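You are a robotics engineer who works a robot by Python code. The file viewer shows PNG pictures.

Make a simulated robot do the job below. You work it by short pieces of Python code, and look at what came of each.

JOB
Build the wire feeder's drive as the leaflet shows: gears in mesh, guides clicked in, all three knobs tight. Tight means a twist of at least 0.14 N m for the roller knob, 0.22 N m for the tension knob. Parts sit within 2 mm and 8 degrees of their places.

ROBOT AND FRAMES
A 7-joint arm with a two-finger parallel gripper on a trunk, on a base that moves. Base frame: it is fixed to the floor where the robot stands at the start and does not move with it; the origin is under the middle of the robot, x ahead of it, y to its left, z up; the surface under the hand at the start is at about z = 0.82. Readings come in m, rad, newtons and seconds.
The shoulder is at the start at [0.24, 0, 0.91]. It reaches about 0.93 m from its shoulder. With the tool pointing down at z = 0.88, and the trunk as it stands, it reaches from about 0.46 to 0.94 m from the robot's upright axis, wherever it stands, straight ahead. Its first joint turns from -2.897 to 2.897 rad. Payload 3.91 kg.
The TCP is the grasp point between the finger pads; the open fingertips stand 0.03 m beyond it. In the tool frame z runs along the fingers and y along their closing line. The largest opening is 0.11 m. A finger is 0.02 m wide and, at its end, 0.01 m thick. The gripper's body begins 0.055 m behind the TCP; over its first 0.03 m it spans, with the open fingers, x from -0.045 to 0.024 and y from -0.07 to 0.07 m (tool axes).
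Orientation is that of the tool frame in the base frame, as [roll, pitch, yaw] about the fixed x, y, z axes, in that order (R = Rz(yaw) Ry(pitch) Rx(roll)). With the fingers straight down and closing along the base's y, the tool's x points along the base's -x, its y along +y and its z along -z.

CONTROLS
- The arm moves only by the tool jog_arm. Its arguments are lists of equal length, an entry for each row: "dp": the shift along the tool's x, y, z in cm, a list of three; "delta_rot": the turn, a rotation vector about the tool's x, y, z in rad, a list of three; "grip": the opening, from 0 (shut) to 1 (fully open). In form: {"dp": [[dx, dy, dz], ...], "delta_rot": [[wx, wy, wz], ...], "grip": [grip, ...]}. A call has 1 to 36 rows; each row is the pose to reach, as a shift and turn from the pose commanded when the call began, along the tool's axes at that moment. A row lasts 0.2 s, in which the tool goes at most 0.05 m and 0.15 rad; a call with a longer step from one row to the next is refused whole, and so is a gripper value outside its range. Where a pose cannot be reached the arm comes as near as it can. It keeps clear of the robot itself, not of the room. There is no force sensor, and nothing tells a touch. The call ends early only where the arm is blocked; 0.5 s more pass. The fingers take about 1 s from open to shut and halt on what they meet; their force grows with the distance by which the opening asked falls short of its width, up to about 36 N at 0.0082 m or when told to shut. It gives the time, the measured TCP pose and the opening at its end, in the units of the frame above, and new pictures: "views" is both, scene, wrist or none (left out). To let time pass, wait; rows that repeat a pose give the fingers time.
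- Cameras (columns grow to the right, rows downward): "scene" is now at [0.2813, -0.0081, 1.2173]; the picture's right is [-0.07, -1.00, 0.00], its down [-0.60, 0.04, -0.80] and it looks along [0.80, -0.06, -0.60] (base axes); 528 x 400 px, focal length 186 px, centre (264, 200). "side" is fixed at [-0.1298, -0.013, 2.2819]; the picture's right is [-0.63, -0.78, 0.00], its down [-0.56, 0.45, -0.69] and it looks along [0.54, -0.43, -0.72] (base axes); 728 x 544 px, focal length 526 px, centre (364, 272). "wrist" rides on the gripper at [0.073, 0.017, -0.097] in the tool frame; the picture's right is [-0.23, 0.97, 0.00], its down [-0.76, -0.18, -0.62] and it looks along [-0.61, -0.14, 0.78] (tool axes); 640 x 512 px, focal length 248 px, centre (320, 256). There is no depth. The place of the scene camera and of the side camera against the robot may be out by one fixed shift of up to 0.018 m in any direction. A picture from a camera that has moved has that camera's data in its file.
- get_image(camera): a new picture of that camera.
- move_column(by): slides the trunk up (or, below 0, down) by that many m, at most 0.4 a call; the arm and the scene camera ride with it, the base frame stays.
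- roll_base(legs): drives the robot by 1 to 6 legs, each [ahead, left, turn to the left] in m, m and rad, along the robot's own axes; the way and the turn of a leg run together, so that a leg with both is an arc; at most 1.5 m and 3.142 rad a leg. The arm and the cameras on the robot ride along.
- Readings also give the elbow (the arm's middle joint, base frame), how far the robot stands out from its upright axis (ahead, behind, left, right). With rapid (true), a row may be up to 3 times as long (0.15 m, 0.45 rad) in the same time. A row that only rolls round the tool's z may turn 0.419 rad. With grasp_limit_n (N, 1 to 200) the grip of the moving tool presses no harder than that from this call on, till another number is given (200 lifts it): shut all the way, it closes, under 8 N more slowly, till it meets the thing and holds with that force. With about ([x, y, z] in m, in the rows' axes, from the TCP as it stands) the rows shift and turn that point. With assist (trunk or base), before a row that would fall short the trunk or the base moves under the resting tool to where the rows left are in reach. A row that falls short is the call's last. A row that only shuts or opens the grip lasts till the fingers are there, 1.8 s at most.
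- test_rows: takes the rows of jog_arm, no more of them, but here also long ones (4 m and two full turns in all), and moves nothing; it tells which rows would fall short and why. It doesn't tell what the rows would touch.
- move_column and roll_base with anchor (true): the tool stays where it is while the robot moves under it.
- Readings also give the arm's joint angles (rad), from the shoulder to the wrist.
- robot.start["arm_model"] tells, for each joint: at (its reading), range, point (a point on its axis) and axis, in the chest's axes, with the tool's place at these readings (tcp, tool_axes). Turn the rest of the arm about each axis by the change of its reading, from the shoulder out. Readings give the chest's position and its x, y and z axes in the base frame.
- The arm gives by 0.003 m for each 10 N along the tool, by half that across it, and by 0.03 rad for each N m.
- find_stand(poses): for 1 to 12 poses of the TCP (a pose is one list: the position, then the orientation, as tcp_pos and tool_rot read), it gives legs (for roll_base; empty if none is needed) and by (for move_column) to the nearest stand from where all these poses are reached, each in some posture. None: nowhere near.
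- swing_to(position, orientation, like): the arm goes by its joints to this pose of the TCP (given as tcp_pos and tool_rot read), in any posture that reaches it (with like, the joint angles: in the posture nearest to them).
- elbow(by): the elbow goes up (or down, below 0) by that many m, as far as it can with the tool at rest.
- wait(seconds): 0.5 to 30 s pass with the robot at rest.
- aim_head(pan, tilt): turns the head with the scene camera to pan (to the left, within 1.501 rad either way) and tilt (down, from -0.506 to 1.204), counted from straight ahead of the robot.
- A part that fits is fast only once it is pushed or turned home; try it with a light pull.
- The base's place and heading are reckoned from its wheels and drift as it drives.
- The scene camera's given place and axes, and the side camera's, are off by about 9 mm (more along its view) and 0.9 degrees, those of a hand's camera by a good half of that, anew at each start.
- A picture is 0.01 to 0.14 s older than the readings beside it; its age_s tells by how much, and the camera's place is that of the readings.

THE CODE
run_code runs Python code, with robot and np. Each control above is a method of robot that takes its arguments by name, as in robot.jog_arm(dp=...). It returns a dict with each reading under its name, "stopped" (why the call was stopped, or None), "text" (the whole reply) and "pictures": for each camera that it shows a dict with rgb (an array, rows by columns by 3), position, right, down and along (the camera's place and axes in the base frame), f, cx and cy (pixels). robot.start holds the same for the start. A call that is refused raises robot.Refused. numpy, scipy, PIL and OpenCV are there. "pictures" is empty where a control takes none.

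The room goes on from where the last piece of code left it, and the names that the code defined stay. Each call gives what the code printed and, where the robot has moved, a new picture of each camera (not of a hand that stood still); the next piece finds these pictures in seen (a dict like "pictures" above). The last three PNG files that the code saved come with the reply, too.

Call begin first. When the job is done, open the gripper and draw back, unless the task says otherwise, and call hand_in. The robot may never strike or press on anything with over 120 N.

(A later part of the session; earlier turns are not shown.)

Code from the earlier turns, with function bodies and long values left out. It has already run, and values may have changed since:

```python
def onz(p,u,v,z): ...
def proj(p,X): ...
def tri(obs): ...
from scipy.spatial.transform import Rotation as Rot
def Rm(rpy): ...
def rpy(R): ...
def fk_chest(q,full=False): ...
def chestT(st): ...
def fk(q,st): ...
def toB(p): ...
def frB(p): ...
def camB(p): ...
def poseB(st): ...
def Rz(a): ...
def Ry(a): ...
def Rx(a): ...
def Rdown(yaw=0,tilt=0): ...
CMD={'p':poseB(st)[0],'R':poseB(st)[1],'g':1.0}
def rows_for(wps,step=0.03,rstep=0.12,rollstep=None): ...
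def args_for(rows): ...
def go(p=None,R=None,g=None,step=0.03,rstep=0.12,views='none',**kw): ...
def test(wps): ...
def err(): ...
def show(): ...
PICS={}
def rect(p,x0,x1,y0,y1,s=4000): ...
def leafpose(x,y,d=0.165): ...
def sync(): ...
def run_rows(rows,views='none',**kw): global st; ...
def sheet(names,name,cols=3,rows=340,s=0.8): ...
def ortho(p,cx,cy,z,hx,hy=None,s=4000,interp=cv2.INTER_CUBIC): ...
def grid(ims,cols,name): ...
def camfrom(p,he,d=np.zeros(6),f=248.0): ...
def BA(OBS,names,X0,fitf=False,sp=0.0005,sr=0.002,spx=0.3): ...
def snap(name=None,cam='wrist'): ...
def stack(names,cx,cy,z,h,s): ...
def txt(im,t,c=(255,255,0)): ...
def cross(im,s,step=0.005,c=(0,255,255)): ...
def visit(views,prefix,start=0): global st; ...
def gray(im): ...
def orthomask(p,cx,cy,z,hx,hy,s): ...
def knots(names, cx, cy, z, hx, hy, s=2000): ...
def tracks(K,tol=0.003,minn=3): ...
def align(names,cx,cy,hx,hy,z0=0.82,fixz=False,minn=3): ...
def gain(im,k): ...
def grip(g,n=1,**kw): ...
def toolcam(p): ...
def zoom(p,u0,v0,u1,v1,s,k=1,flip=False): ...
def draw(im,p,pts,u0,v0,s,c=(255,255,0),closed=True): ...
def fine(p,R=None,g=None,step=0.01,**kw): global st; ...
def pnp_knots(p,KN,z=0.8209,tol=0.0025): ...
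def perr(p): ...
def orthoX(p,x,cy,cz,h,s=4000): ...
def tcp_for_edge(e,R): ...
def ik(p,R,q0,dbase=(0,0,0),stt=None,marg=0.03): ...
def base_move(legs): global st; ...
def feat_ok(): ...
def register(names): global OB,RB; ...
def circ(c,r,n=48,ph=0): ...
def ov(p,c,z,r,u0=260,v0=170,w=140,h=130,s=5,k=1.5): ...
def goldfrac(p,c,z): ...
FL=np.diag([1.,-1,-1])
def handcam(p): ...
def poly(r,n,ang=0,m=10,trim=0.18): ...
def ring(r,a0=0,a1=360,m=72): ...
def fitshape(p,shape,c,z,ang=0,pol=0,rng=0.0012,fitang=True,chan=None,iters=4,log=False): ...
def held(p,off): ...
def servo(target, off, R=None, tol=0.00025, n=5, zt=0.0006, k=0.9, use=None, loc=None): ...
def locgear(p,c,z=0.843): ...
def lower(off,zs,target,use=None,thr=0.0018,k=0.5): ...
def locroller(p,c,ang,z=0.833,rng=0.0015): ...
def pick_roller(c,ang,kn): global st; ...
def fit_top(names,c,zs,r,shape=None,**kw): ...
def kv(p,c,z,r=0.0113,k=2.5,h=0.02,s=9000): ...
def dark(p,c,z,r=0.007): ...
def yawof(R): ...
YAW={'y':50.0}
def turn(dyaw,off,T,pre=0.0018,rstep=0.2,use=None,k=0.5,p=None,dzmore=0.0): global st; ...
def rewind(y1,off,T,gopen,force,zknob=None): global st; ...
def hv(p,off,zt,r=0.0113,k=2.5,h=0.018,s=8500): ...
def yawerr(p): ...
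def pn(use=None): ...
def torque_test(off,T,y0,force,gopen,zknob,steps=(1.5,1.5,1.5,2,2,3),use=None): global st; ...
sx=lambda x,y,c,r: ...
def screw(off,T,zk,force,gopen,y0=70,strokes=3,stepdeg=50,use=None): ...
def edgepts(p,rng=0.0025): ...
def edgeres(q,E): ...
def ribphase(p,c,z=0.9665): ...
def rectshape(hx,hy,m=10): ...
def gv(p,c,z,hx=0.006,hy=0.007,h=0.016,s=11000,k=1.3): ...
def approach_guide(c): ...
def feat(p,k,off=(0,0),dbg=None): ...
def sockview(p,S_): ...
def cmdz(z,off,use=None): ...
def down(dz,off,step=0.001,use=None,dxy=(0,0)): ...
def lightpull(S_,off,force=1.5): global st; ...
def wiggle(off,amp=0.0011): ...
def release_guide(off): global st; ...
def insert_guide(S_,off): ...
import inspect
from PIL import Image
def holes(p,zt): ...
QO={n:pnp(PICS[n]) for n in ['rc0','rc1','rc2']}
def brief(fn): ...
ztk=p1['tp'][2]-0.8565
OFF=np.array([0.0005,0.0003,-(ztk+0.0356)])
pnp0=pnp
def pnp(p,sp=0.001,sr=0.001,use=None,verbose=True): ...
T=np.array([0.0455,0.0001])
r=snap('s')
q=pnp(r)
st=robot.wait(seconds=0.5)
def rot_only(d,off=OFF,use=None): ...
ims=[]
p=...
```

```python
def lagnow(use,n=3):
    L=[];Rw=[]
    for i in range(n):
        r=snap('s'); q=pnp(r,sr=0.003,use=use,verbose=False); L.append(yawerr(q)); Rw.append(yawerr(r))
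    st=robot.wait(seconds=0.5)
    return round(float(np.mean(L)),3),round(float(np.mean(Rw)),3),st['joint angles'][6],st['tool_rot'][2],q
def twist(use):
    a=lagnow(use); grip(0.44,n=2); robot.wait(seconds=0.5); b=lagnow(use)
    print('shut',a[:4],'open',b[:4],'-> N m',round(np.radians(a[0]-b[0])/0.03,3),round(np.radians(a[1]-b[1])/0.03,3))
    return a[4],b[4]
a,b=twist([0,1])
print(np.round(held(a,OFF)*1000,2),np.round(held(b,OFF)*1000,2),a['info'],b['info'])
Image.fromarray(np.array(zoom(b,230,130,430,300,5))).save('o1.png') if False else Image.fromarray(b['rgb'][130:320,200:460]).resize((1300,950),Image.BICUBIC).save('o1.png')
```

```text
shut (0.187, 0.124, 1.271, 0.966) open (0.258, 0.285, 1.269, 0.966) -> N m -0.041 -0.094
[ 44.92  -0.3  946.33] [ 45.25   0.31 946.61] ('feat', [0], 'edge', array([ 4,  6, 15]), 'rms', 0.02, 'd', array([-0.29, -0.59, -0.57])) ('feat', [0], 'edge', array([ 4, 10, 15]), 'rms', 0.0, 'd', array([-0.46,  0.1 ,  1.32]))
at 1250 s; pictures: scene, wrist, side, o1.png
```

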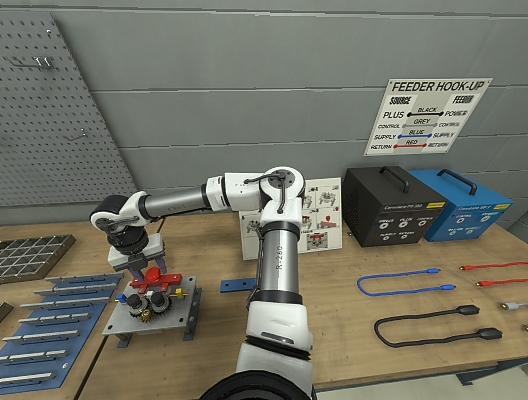

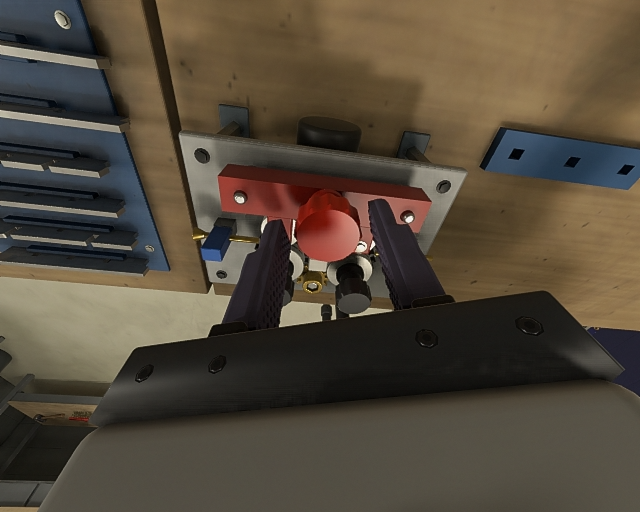

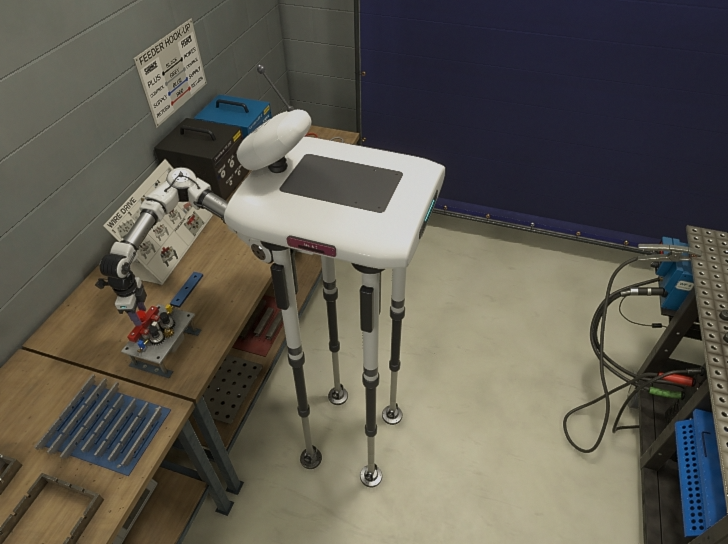

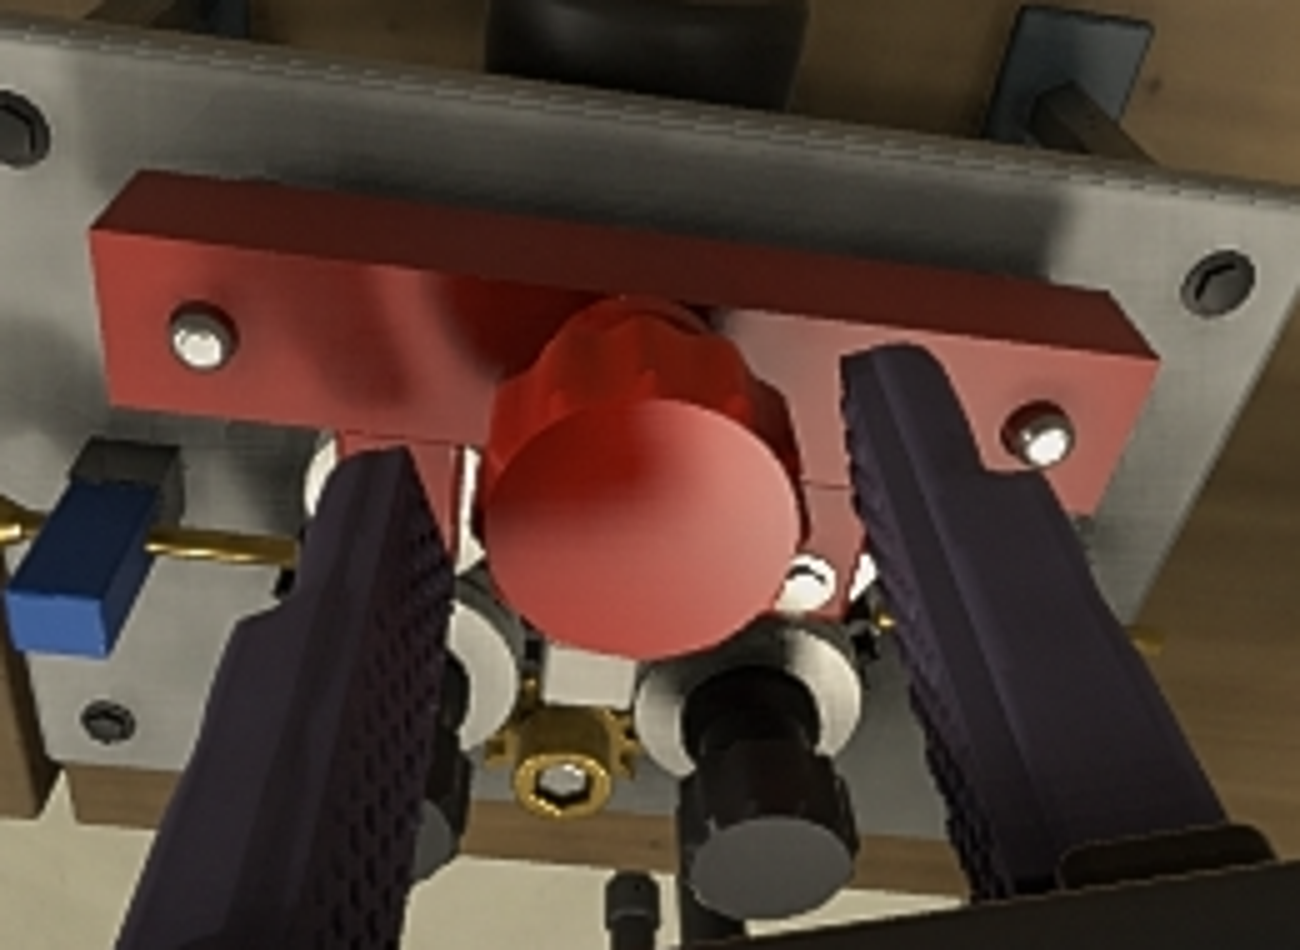

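```python
def knobz(q,c=(0.0457,0.0),z0=0.982):
    r=fitshape(q,ring(0.0169),c,z0,pol=0,fitang=False,log=True,rng=0.0012)
    P=np.r_[r['c'],z0]; d=P-q['position']
    t=np.dot(np.array(c)-q['position'][:2],d[:2])/np.dot(d[:2],d[:2])
    return round((q['position'][2]+t*d[2])*1000,2), np.round(r['c']*1000,2), r['grow'], r['res']
print('knob top',knobz(b))
ims=[]
for z in (0.9455,0.9465,0.9475):
    for n in ('rc0','rc1'):
        r=fitshape(QO[n],rectshape(0.0118,0.0675),(0.0457,0),z,pol=0,fitang=True,log=True,rng=0.0012); print(z,n,np.round(r['c']*1000,2),r['ang'],r['grow'],r['res'])
    r=fitshape(b,rectshape(0.0118,0.0675),(0.0457,0),z,pol=0,fitang=True,log=True,rng=0.0012); print(z,'b',np.round(r['c']*1000,2),r['ang'],r['grow'],r['res'])
# collar tops from the earlier overview
QV={n:pnp(PICS[n],verbose=False) for n in ['ov0','ov1','ov2']}
for z in (0.9225,0.9235,0.9245,0.9255):
    print(z,[ (np.round(r['c']*1000,2).tolist(),round(float(r['grow']),2)) for r in [fitshape(QV[n],ring(0.0078),(0.0457,y),z,pol=0,fitang=False,log=True,rng=0.0008) for n in QV for y in (0.0545,0)]])
```

```text
knob top (np.float64(982.64), array([45.28, -0.16]), np.float64(0.13), 0.103)
0.9455 rc0 [45.13  0.59] -0.18 0.38 0.274
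0.9455 rc1 [44.76  0.63] 0.09 0.16 0.097
0.9455 b [44.48 -0.01] 0.08 0.52 0.176
0.9465 rc0 [45.01  0.88] -0.23 0.19 0.173
0.9465 rc1 [45.16  0.23] 0.06 0.11 0.099
0.9465 b [45.14 -0.09] 0.04 0.26 0.156
0.9475 rc0 [44.97  1.19] -0.17 0.01 0.221
0.9475 rc1 [45.54 -0.22] 0.06 0.11 0.103
0.9475 b [45.84 -0.12] 0.06 -0.04 0.204
0.9225 [([45.46, 54.49], -0.48), ([45.82, -0.27], 0.07), ([45.53, 54.52], -0.29), ([45.51, 0.13], -0.35), ([45.52, 54.67], -0.29), ([45.43, 0.21], -0.19)]
0.9235 [([45.39, 54.45], -0.52), ([45.74, -0.04], 0.03), ([45.6, 54.27], -0.33), ([45.58, 0.15], -0.38), ([45.56, 54.34], -0.32), ([45.47, 0.15], -0.22)]
0.9245 [([45.33, 54.41], -0.55), ([45.67, 0.19], -0.01), ([45.68, 54.02], -0.37), ([45.65, 0.18], -0.41), ([45.61, 54.02], -0.35), ([45.52, 0.1], -0.26)]
0.9255 [([45.25, 54.37], -0.59), ([45.61, 0.43], -0.06), ([45.76, 53.79], -0.4), ([45.74, 0.21], -0.46), ([45.65, 53.7], -0.39), ([45.56, 0.04], -0.3)]
at 1250 s; pictures: none, as the robot has not moved
```

```python
rows_=[]
for z in (0.9235,0.9255):
    rows_.append(np.hstack([np.array(kv(QV[n],(0.0457,y),z,r=0.004,k=1.2,h=0.011,s=16000)) for n,y in [('ov0',-0.0545),('ov1',0.0545),('ov1',-0.0545),('ov2',0.0545)]]))
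Image.fromarray(np.vstack(rows_).astype(np.uint8)).save('o0.png')
```

```text
at 1250 s; pictures: o0.png
```

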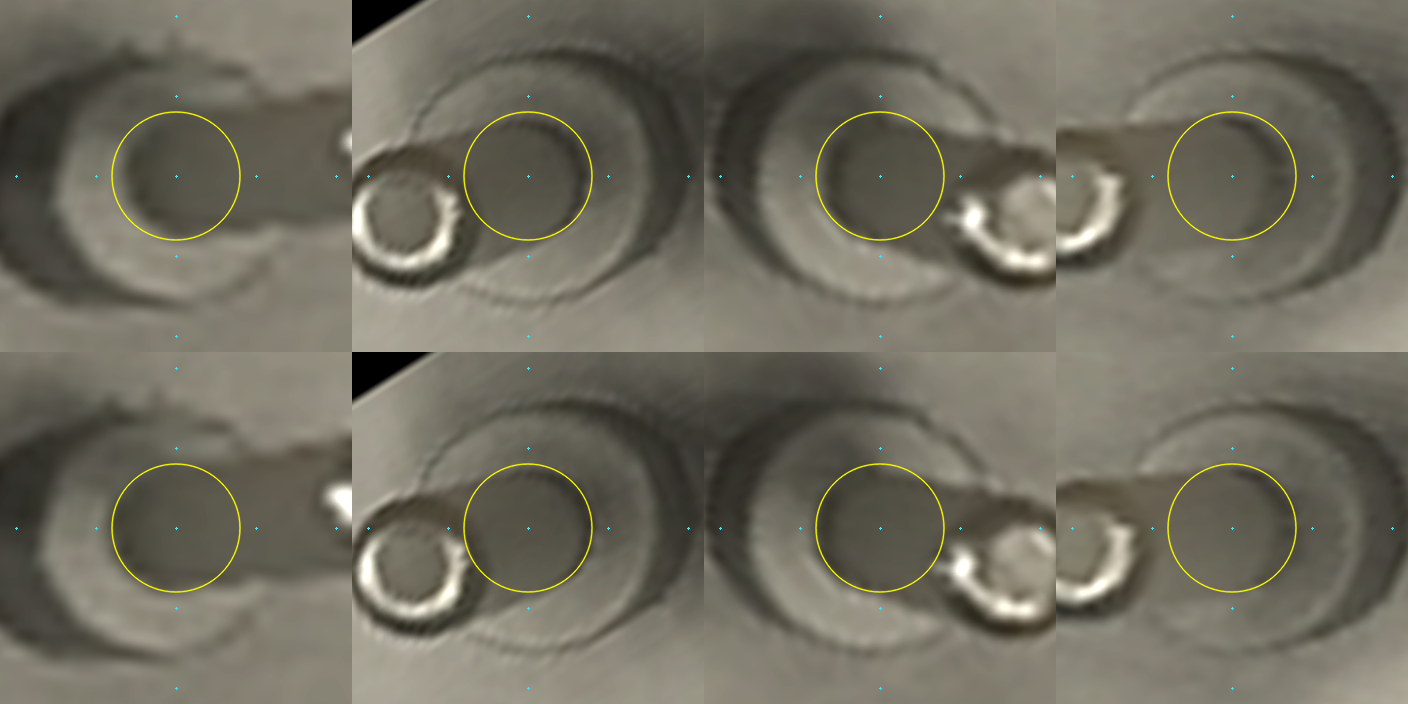

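```python
go(CMD['p']+np.array([0,0,0.05]),step=0.01)
go([0.03,-0.17,1.06],Rdown(-40),0.44)
go([0.02,-0.17,1.06],Rdown(60),0.8,rstep=0.14)
Rs=Rdown(70)@Rot.from_rotvec([0,np.radians(-45),0]).as_matrix()
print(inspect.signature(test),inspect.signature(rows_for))
try:
    print(test([(np.array([0.01,-0.175,1.04]),Rs,0.8),(np.array([0.005,-0.17,0.93]),Rs,0.8)]))
except Exception as e: print(repr(e))
show()
```

```text
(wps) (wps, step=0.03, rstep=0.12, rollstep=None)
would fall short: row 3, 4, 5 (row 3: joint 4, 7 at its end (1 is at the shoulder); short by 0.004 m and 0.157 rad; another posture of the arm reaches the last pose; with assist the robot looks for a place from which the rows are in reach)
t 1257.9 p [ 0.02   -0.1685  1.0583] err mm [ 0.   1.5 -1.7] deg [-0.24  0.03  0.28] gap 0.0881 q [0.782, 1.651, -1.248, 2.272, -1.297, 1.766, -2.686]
at 1258 s; pictures: scene, wrist, side
```

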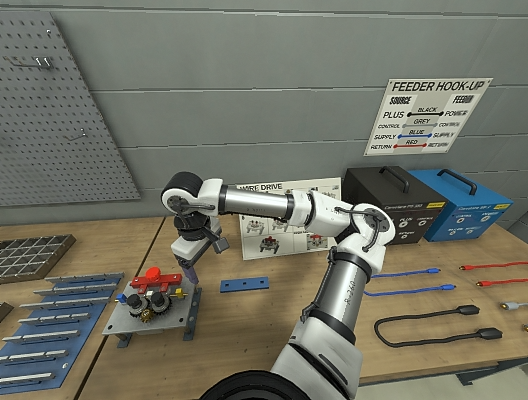

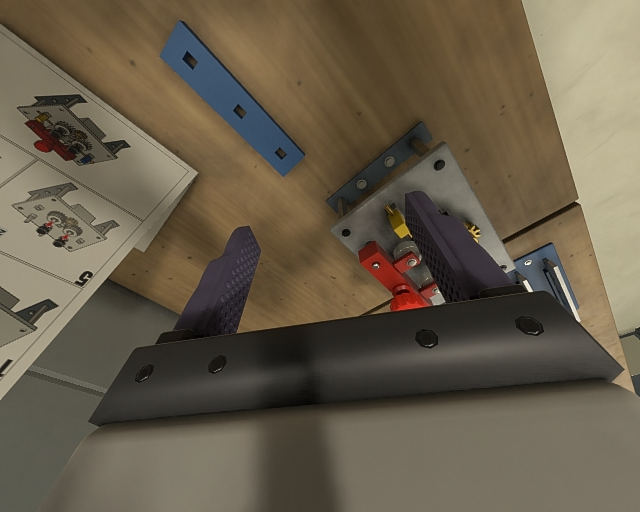

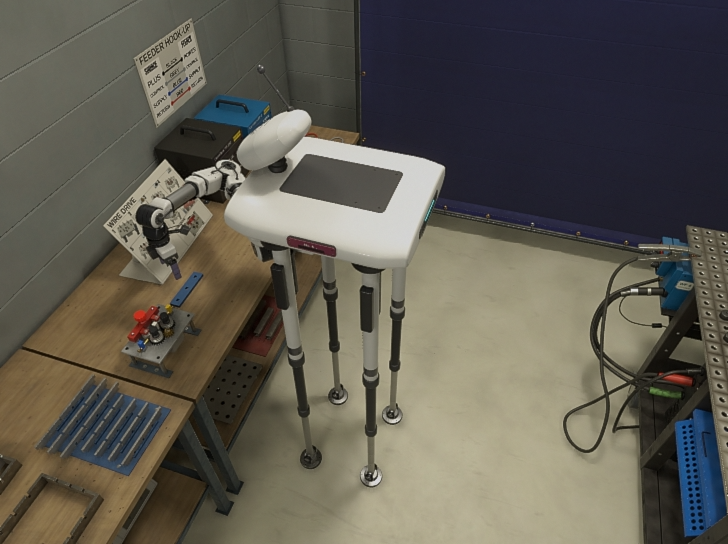

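```python
go([0.03,-0.1,1.06],Rdown(-20),0.8,rstep=0.14)
go([0.04,0.1,1.06],Rdown(-100),0.8,rstep=0.14)
def Rt(yaw,a): return Rdown(yaw)@Rot.from_rotvec([0,np.radians(-a),0]).as_matrix()
for yaw,a,pos in [(-90,42,[0.045,0.165,0.93]),(-120,42,[0.10,0.15,0.93]),(-150,42,[0.135,0.11,0.93]),(-180,42,[0.135,0.05,0.93])]:
    try: print(yaw,test([(np.array([pos[0],pos[1],1.04]),Rt(yaw,a),0.8),(np.array(pos),Rt(yaw,a),0.8)]))
    except Exception as e: print(repr(e))
st=robot.wait(seconds=0.5); print(st['elbow'],st['chest position'],st['tcp_pos'])
```

```text
-90 every row is in reach
-120 would fall short: row 3, 4, 5 (row 3: joint 3, 6 at its end (1 is at the shoulder); short by 0.012 m and 0.105 rad; no clear posture reaches the last pose from here; it does with the base 0.1 m ahead and 0.0 to the left; it does with the tool turned by [0.524, 0.052, 0.0] rad about the base axes; with assist the robot looks for a place from which the rows are in reach)
-150 would fall short: row 3, 4, 5 (row 3: joint 3, 6 at its end (1 is at the shoulder); short by 0.012 m and 0.122 rad; no clear posture reaches the last pose from here; it does with the base 0.1 m ahead and 0.0 to the left; it does with the tool turned by [0.454, 0.087, -0.244] rad about the base axes; with assist the robot looks for a place from which the rows are in reach)
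-180 every row is in reach
[1.2858, -0.3028, 1.253] [0.9325, -0.5732, 1.1417] [1.0799, -0.0044, 1.0558]
at 1263 s; pictures: scene, wrist, side
```

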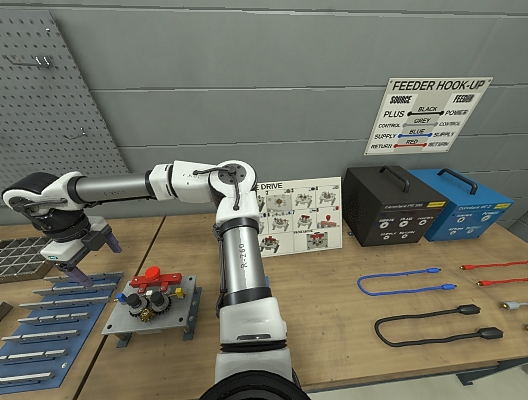

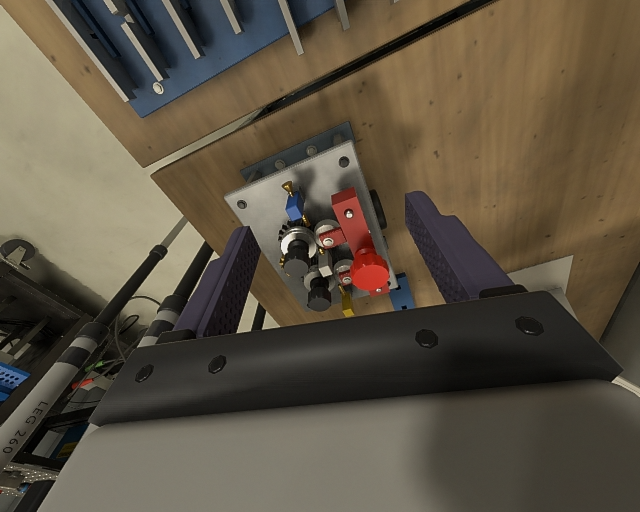

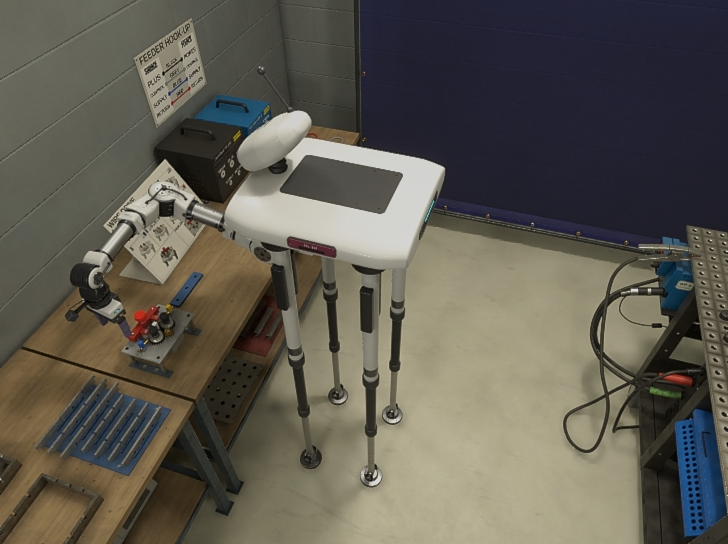

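```python
go([0.052,0.165,1.04],Rt(-90,42),0.8,rstep=0.08)
fine([0.052,0.165,0.97],step=0.015)
s1=snap('sv1'); show()
fine([0.052,0.162,0.925],step=0.01)
s2=snap('sv2'); show()
u=proj(s2,np.array([0.0457,0.0545,0.925])); print(u)
u=np.array(u).ravel(); 
x0,y0=int(u[0])-90,int(u[1])-55
Image.fromarray(s2['rgb'][y0:y0+130,x0:x0+180][::-1,::-1]).resize((1440,1040),Image.BICUBIC).save('o1.png')
```

```text
t 1267.8 p [0.0494 0.1661 0.9684] err mm [-2.6  1.1 -1.6] deg [ 0.23  0.15 -0.04] gap 0.0881 q [-0.75, 1.852, -2.365, 0.845, -0.974, 1.944, -0.26]
t 1269.7 p [0.0494 0.162  0.9216] err mm [-2.6 -0.  -3.4] deg [0.17 0.15 0.08] gap 0.0881 q [-0.75, 1.782, -2.372, 0.841, -1.0, 1.887, -0.243]
[340.3368 277.8283]
at 1270 s; pictures: scene, wrist, side, o1.png
```

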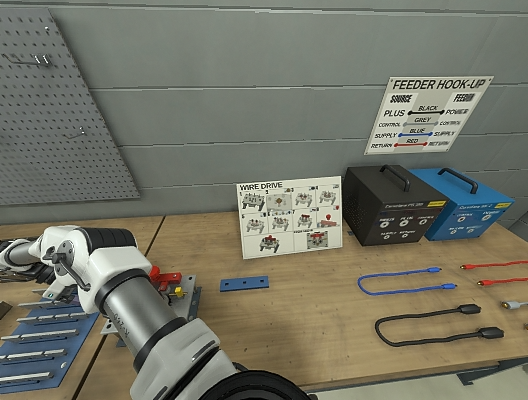

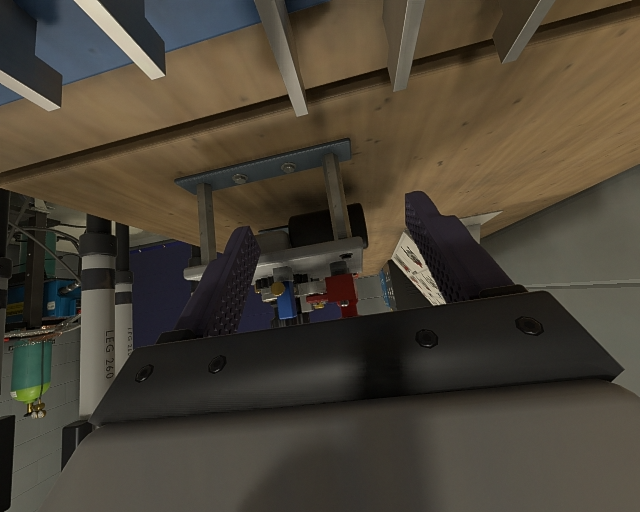

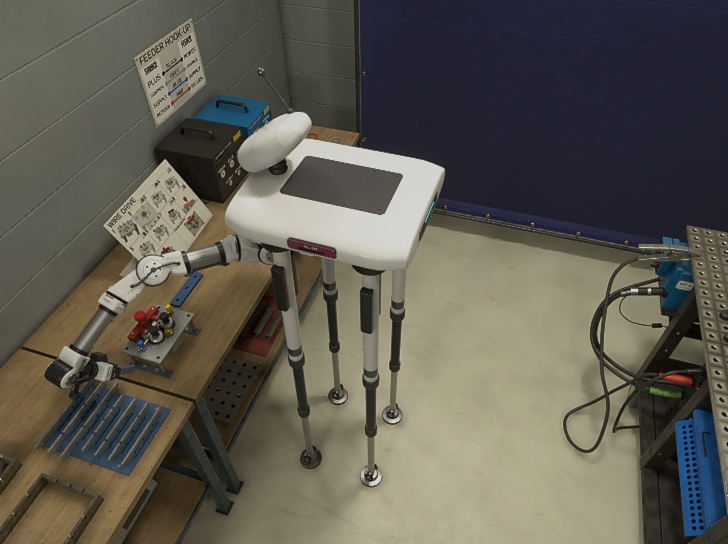

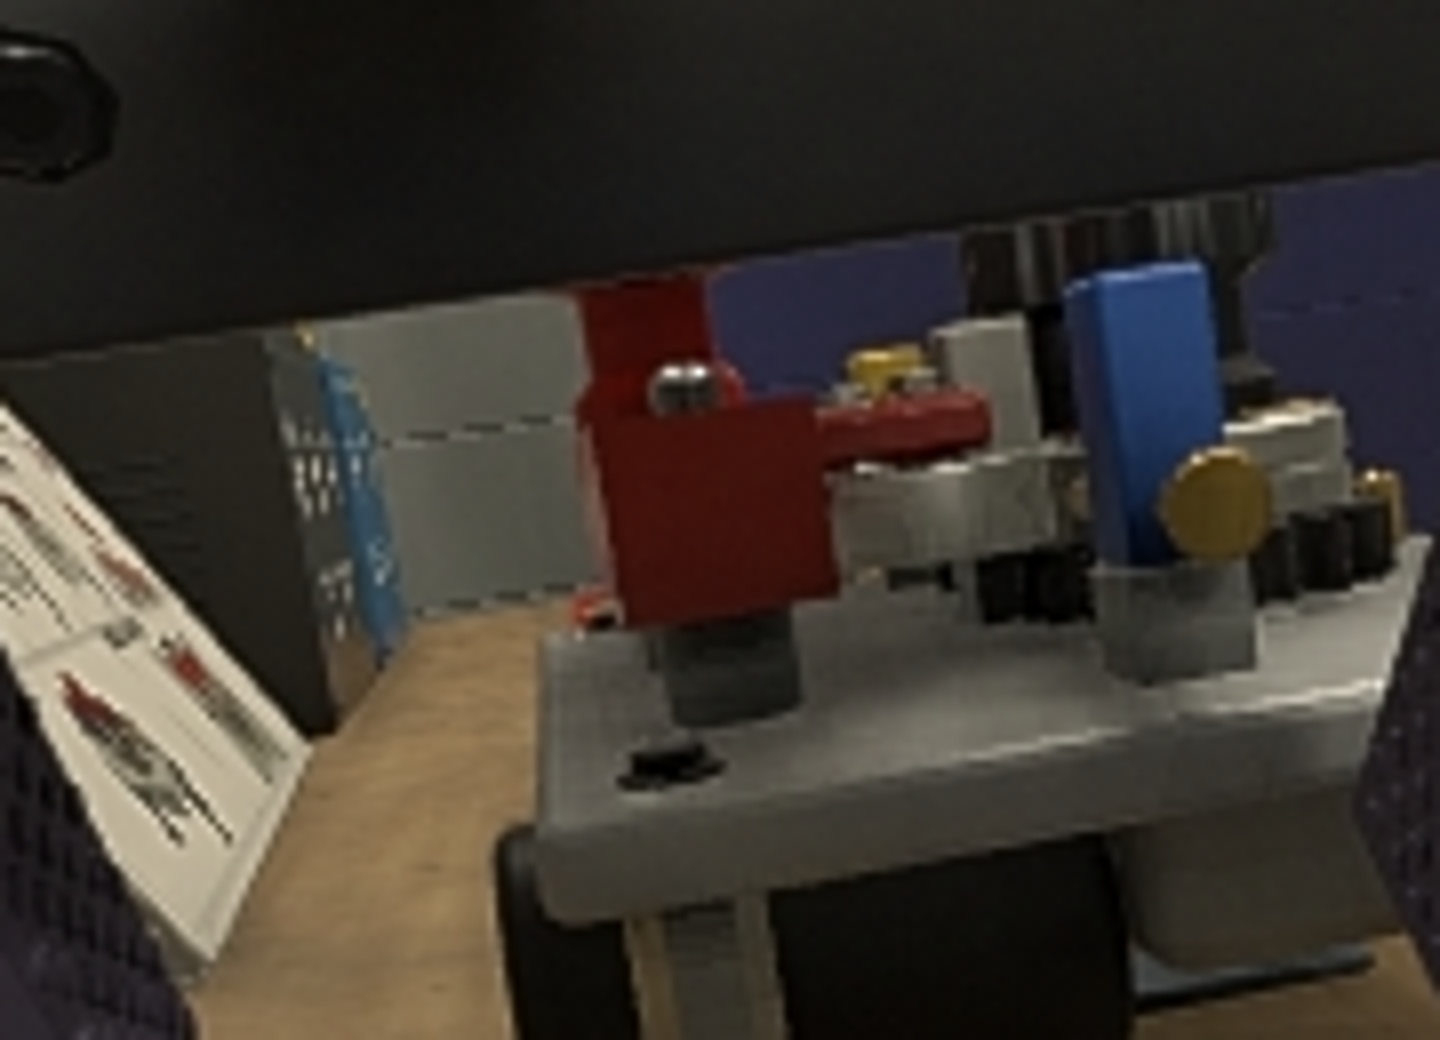

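```python
go([0.052,0.165,1.04],step=0.015); show()
go([0.045,0.12,1.06],Rdown(-100),0.8,rstep=0.08); show()
go([0.0457,0.0,1.06],Rdown(-100),0.44); 
st=robot.wait(seconds=0.5); show(); print(st['elbow'],st['chest position'])
```

```text
t 1271.6 p [0.0504 0.165  1.0395] err mm [-1.6 -0.  -0.5] deg [0.17 0.07 0.15] gap 0.0881 q [-0.78, 1.974, -2.45, 0.829, -0.874, 2.007, -0.328]
t 1274.1 p [0.0426 0.1218 1.0567] err mm [-2.4  1.8 -3.3] deg [ 0.05 -0.04  0.25] gap 0.0881 q [-0.04, 1.936, -1.611, 1.618, -1.211, 1.515, 0.216]
t 1276.7 p [0.0449 0.0017 1.057 ] err mm [-0.8  1.7 -3. ] deg [-0.06 -0.02  0.25] gap 0.0481 q [0.309, 1.897, -1.475, 1.923, -1.232, 1.545, 0.202]
[1.3313, -0.3885, 1.2599] [0.9331, -0.5729, 1.1413]
at 1277 s; pictures: scene, wrist, side
```

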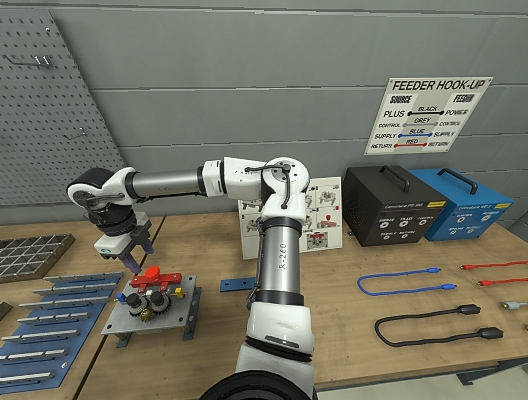

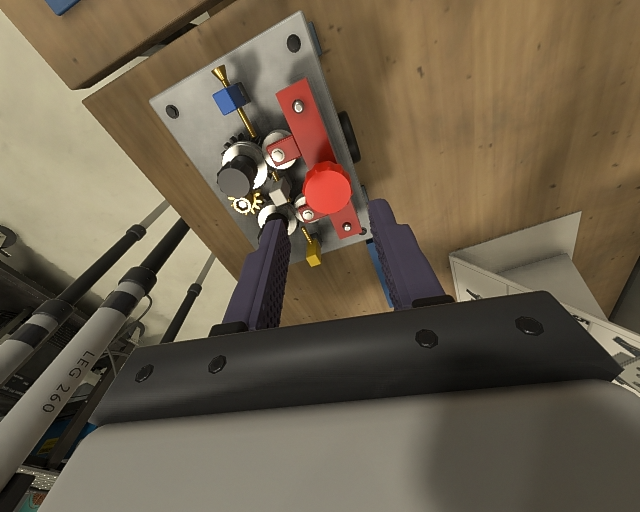

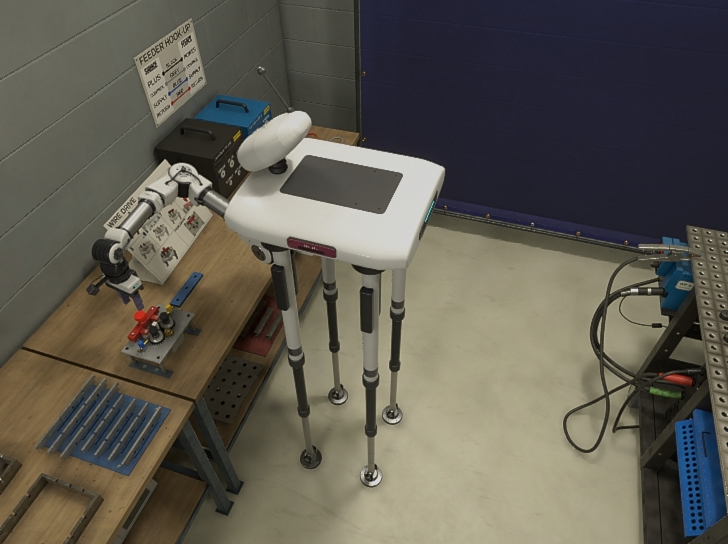

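```python
USE=[0,2]
YAW['y']=-70
R=Rdown(-70)
go(np.array([*T,0.975])-R@FL@OFF,R,0.44)
p=servo([*T,0.968],OFF,R,tol=0.0006,n=2,k=0.8)
fine(CMD['p']+np.array([0,0,-0.0215]),step=0.004)
p=servo([*T,0.9466],OFF,R,tol=0.0006,n=3,k=0.8)
grip(0.0,grasp_limit_n=16); robot.wait(seconds=0.5)
p=down(0.0006,OFF)
ims=[]
for i in range(12):
    p=rot_only(-7,use=[0,2] if YAW['y']>-125 else [0,1,2])
    ims.append(np.array(hv(p,OFF,ztk,r=0.0169,k=1.3,h=0.028,s=5500)))
    if min(yawerr(p),p['rawlag'])>0.65: break
while len(ims)%4: ims.append(ims[0]*0)
Image.fromarray(np.vstack([np.hstack(ims[i:i+4]) for i in range(0,len(ims),4)]).astype(np.uint8)).save('o1.png')
```

```text
servo [-1.04  1.76 -1.61] tilt [-0.06 -0.01  0.12]
servo [-0.26 -0.5  -0.55] tilt [ 0.02 -0.01  0.1 ]
servo [-1.46  1.66 -1.64] tilt [ 0.09 -0.08  0.14]
servo [ 0.22 -0.45  0.49] tilt [ 0.   -0.15  0.09]
held [ 45.44  -0.41 946.96] tool-cmd [-1.34  0.82 -0.35] [-0.   -0.12  0.09] gap 0.036 ([0], 0.01)
yaw -77 lag 0.33 raw 0.4 gap 0.036 held [ 45.47  -0.33 946.94] [0, 2]
yaw -84 lag 0.07 raw 0.01 gap 0.036 held [ 45.54  -0.34 946.54] [0, 2]
yaw -91 lag 0.24 raw 0.2 gap 0.036 held [ 45.5   -0.29 946.48] [0, 2]
yaw -98 lag 0.21 raw 0.24 gap 0.036 held [ 45.42  -0.34 946.56] [0, 2]
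yaw -105 lag 0.22 raw 0.15 gap 0.0361 held [ 45.46  -0.34 946.61] [0, 2]
yaw -112 lag 0.24 raw 0.22 gap 0.0361 held [ 45.34  -0.32 946.65] [0, 2]
yaw -119 lag 0.22 raw 0.2 gap 0.0361 held [ 45.35  -0.33 946.84] [0, 2]
yaw -126 lag 0.38 raw 0.38 gap 0.0361 held [ 45.36  -0.28 946.8 ] [0, 2]
yaw -133 lag 0.53 raw 0.54 gap 0.0361 held [ 45.26  -0.33 946.77] [0, 2]
yaw -140 lag 0.49 raw 0.47 gap 0.0361 held [ 45.29  -0.11 946.59] [0, 2]
yaw -147 lag 0.7 raw 0.74 gap 0.036 held [ 45.16  -0.25 946.7 ] [0]
at 1307 s; pictures: scene, wrist, side, o1.png
```

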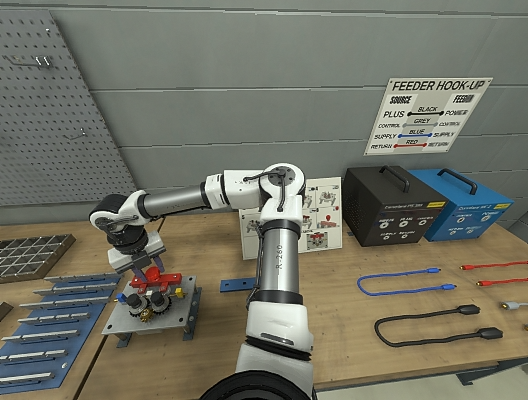

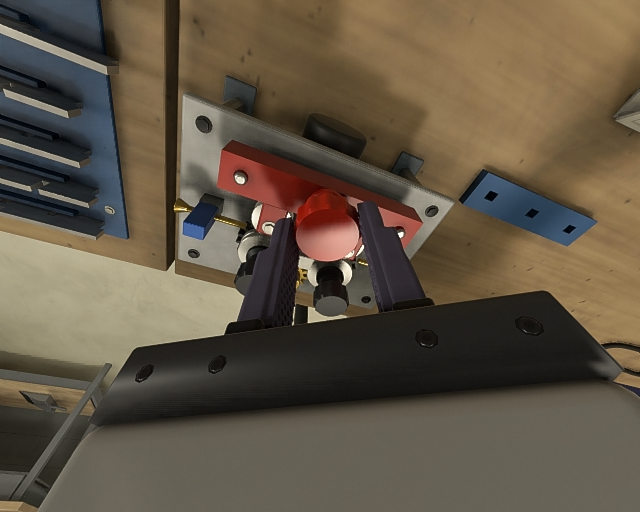

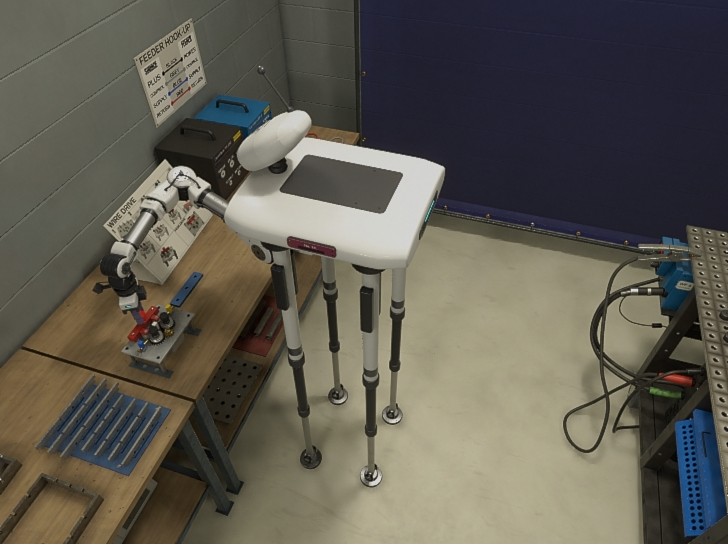

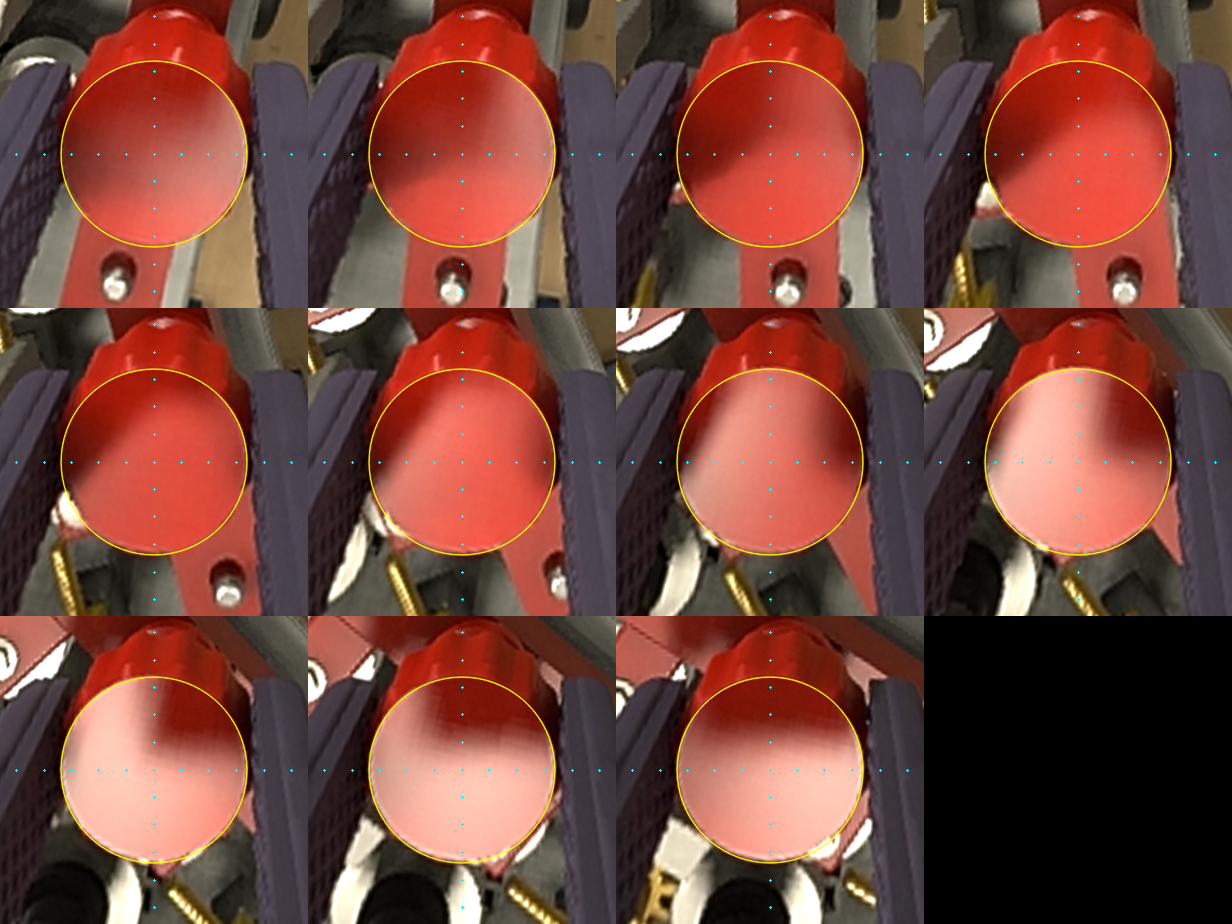

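```python
ims=[np.array(hv(p,OFF,ztk,r=0.0169,k=1.3,h=0.028,s=6500))]
for i in range(2):
    p=rot_only(-4,use=[0,1,2])
    ims.append(np.array(hv(p,OFF,ztk,r=0.0169,k=1.3,h=0.028,s=6500)))
    if min(yawerr(p),p['rawlag'])>0.95: break
a,b=twist([0,1])
ims.append(np.array(hv(b,OFF,ztk,r=0.0169,k=1.3,h=0.028,s=6500)))
Image.fromarray(np.hstack(ims).astype(np.uint8)).save('o1.png')
print(knobz(b))
```

```text
yaw -151 lag 0.21 raw 0.19 gap 0.0358 held [ 45.67   0.13 946.43] [0]
yaw -155 lag 0.42 raw 0.35 gap 0.0358 held [ 45.41  -0.23 946.61] [0]
shut (0.417, 0.355, 1.173, 1.057) open (0.159, 0.168, 1.176, 1.056) -> N m 0.15 0.109
(np.float64(982.53), array([45.39, -0.26]), np.float64(0.12), 0.145)
at 1312 s; pictures: scene, wrist, side, o1.png
```

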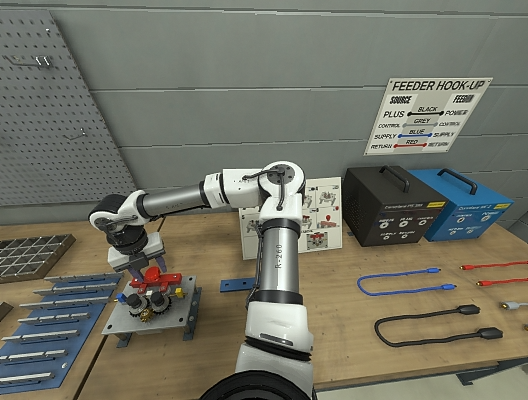

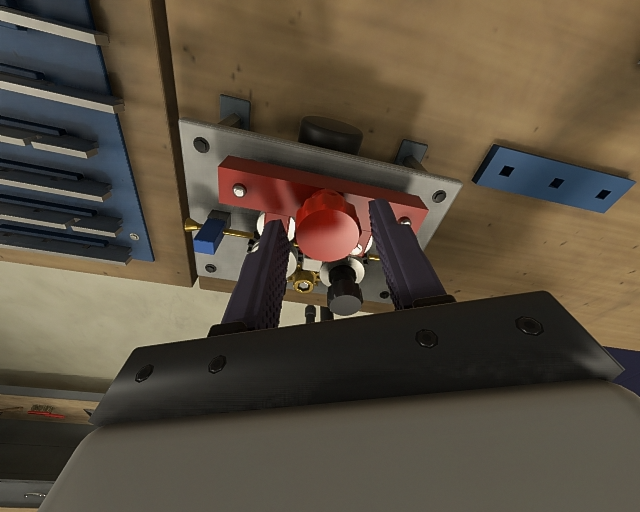

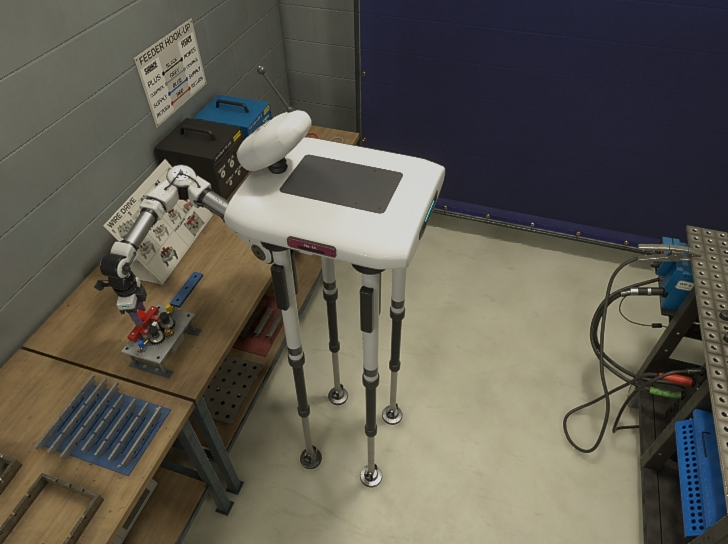

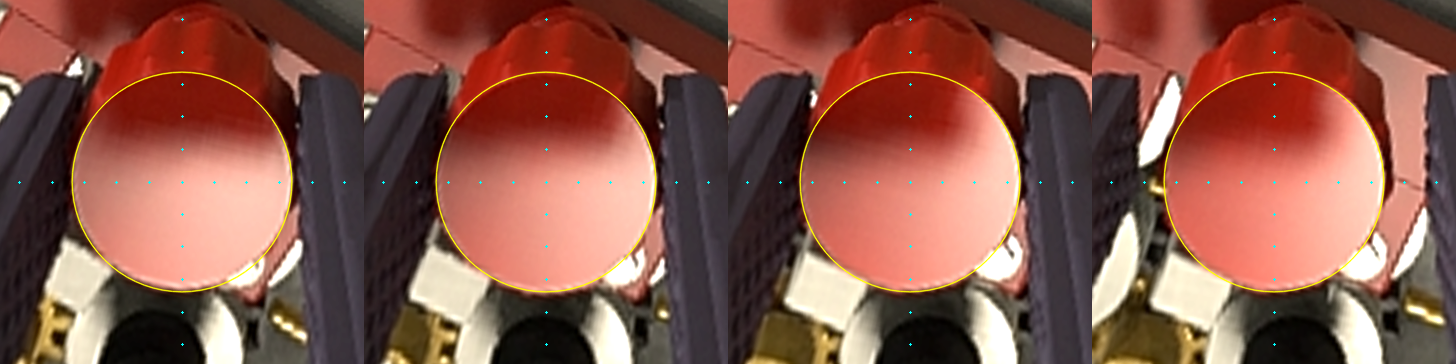

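```python
USE=[0,2]
def regrasp(y1,force,z=0.9466):
    R=Rdown(y1); hc=CMD['p']+CMD['R']@FL@OFF
    go(hc-R@FL@OFF,R,0.44,rstep=0.2); YAW['y']=y1
    p=servo([*T,z],OFF,R,tol=0.0006,n=3,k=0.8)
    grip(0.0,grasp_limit_n=force); st=robot.wait(seconds=0.5); print('gap',st['finger_gap'])
    return pn()
p=regrasp(-82,24)
print('lag0',yawerr(p))
ims=[np.array(hv(p,OFF,ztk,r=0.0169,k=1.3,h=0.028,s=6500))]
for i in range(5):
    p=rot_only(-2,use=[0,2])
    ims.append(np.array(hv(p,OFF,ztk,r=0.0169,k=1.3,h=0.028,s=6500)))
    if min(yawerr(p),p['rawlag'])>0.85: break
a,b=twist([0,2])
ims.append(np.array(hv(b,OFF,ztk,r=0.0169,k=1.3,h=0.028,s=6500)))
while len(ims)%4: ims.append(ims[0]*0)
Image.fromarray(np.vstack([np.hstack(ims[i:i+4]) for i in range(0,len(ims),4)]).astype(np.uint8)).save('o1.png')
```

```text
servo [-1.45  0.91 -0.22] tilt [-0.12  0.08  0.1 ]
servo [-0.44  0.85 -1.21] tilt [-0.16  0.09  0.13]
servo [-0.69 -0.21 -0.1 ] tilt [-0.06 -0.    0.1 ]
gap 0.0356
lag0 0.08781603905690585
yaw -84 lag 0.44 raw 0.42 gap 0.0356 held [ 45.4    0.11 946.33] [0, 2]
yaw -86 lag 0.24 raw 0.25 gap 0.0356 held [ 45.46   0.12 946.19] [0, 2]
yaw -88 lag 0.43 raw 0.41 gap 0.0357 held [ 45.48   0.11 946.27] [0, 2]
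yaw -90 lag 0.51 raw 0.45 gap 0.0357 held [ 45.41   0.07 946.42] [0, 2]
yaw -92 lag 0.78 raw 0.72 gap 0.0357 held [ 45.42   0.06 946.36] [0, 2]
shut (0.782, 0.719, 0.087, 2.16) open (0.057, 0.112, 0.094, 2.151) -> N m 0.422 0.353
at 1328 s; pictures: scene, wrist, side, o1.png
```

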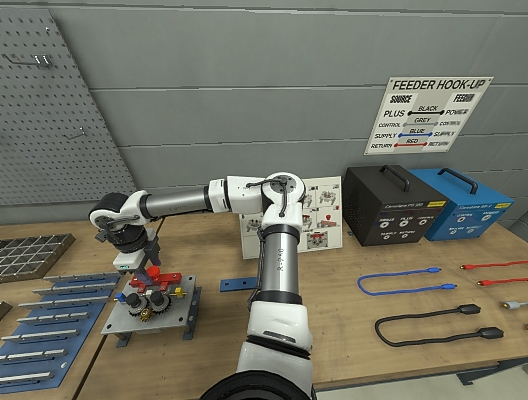

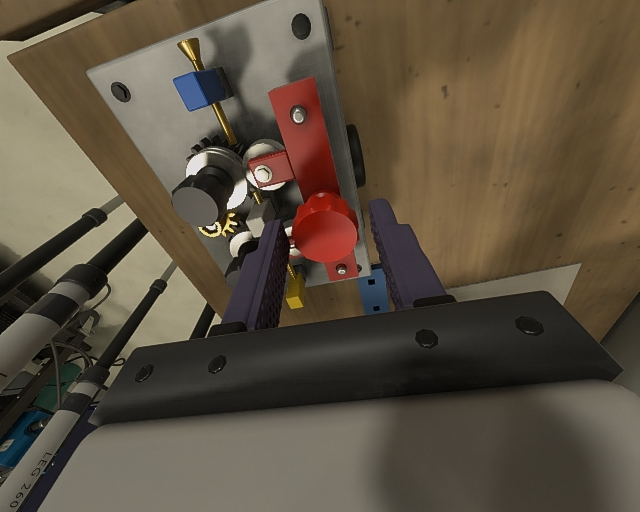

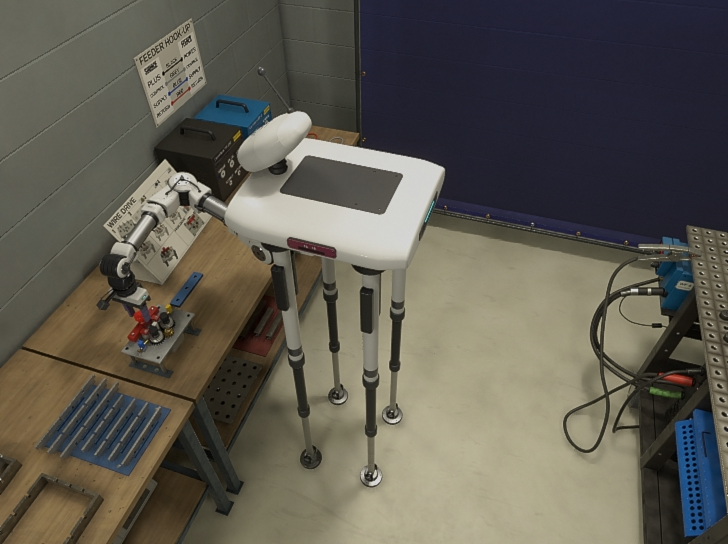

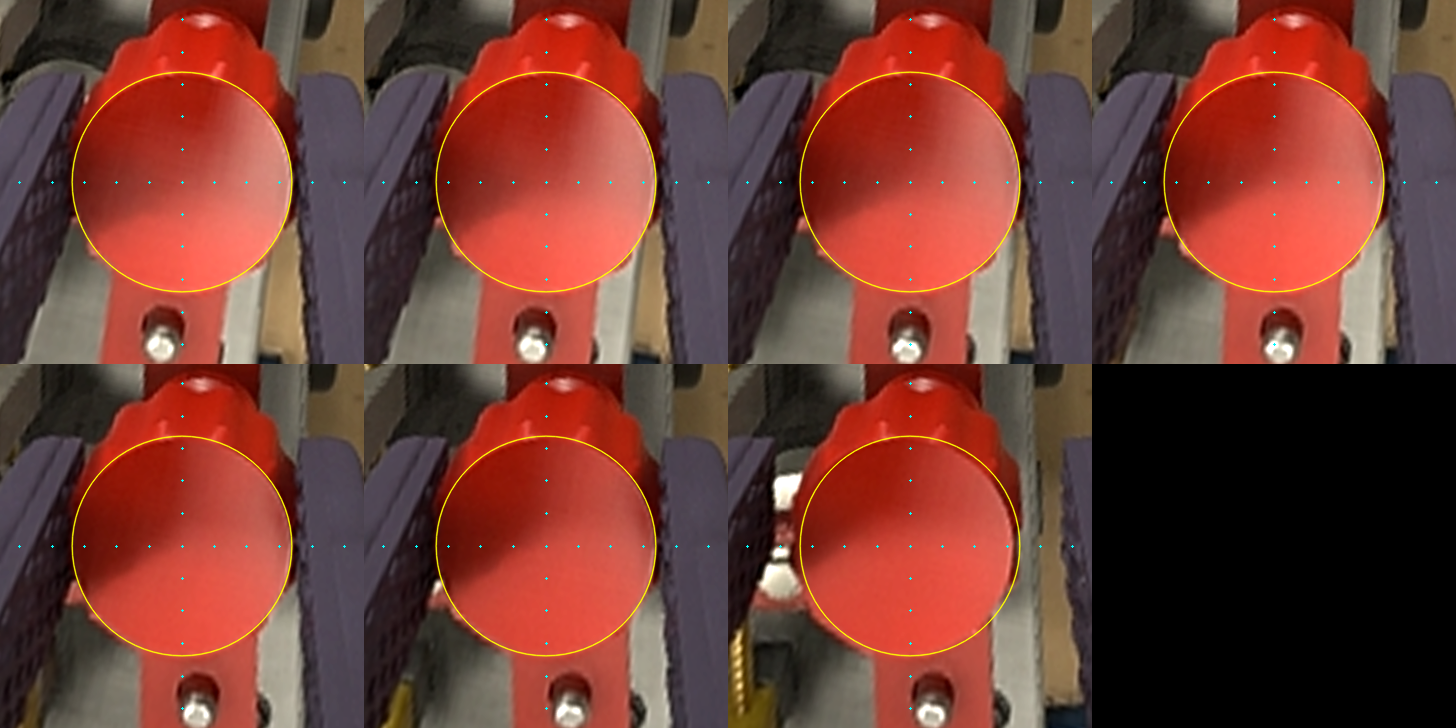

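```python
for sr in (0.003,0.01,0.03):
    qa=pnp0(a,sp=0.003,sr=sr,use=[0,2],verbose=False); qb=pnp0(b,sp=0.003,sr=sr,use=[0,2],verbose=False)
    d=np.degrees(Rot.from_matrix(qa['tR']@qb['tR'].T).as_rotvec())
    print(sr,np.round(d,3),np.round((qa['tp']-qb['tp'])*1000,2),'N m',round(np.radians(d[2])/0.03,3),qa['info'][1],qb['info'][1],qa['info'][3],qb['info'][3])
# independent: track far background features between the two pictures (rotation dominates there)
import cv2
ga=cv2.cvtColor(a['rgb'],cv2.COLOR_RGB2GRAY); gb=cv2.cvtColor(b['rgb'],cv2.COLOR_RGB2GRAY)
m=np.zeros_like(ga); m[170:460,0:130]=255
yy,xx=np.mgrid[:512,:640]; m[(yy>330)&(xx>60)]=0
pts=cv2.goodFeaturesToTrack(ga,80,0.02,5,mask=m)
p2,stt,er=cv2.calcOpticalFlowPyrLK(ga,gb,pts,None,winSize=(15,15))
ok=stt.ravel()==1
def rays(q,P): 
    v=(P[:,0:1]-q['cx'])/q['f']*q['right']+(P[:,1:2]-q['cy'])/q['f']*q['down']+q['along']; return v/np.linalg.norm(v,axis=1,keepdims=True)
ra=rays(a,pts[ok,0]); rb=rays(a,p2[ok,0])
az=np.degrees(np.arctan2(rb[:,1],rb[:,0])-np.arctan2(ra[:,1],ra[:,0])); az=(az+180)%360-180
print(len(az),'azimuth change deg',np.round(np.percentile(az,[25,50,75]),3))
```

```text
0.003 [-0.002 -0.096  0.715] [-1.11  0.09  0.23] N m 0.416 [0, 2] [0, 2] [ 5 24 18] [ 6 21 19]
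0.01 [-0.052  0.038  0.721] [-0.9   0.18  0.03] N m 0.419 [0, 2] [0, 2] [ 5 23 18] [ 6 21 19]
0.03 [-0.135 -1.152  0.626] [-2.61  0.09  2.75] N m 0.364 [0, 2] [0, 2] [ 5 23 18] [ 1 21 19]
78 azimuth change deg [0.628 0.649 0.672]
at 1328 s; pictures: none, as the robot has not moved
```

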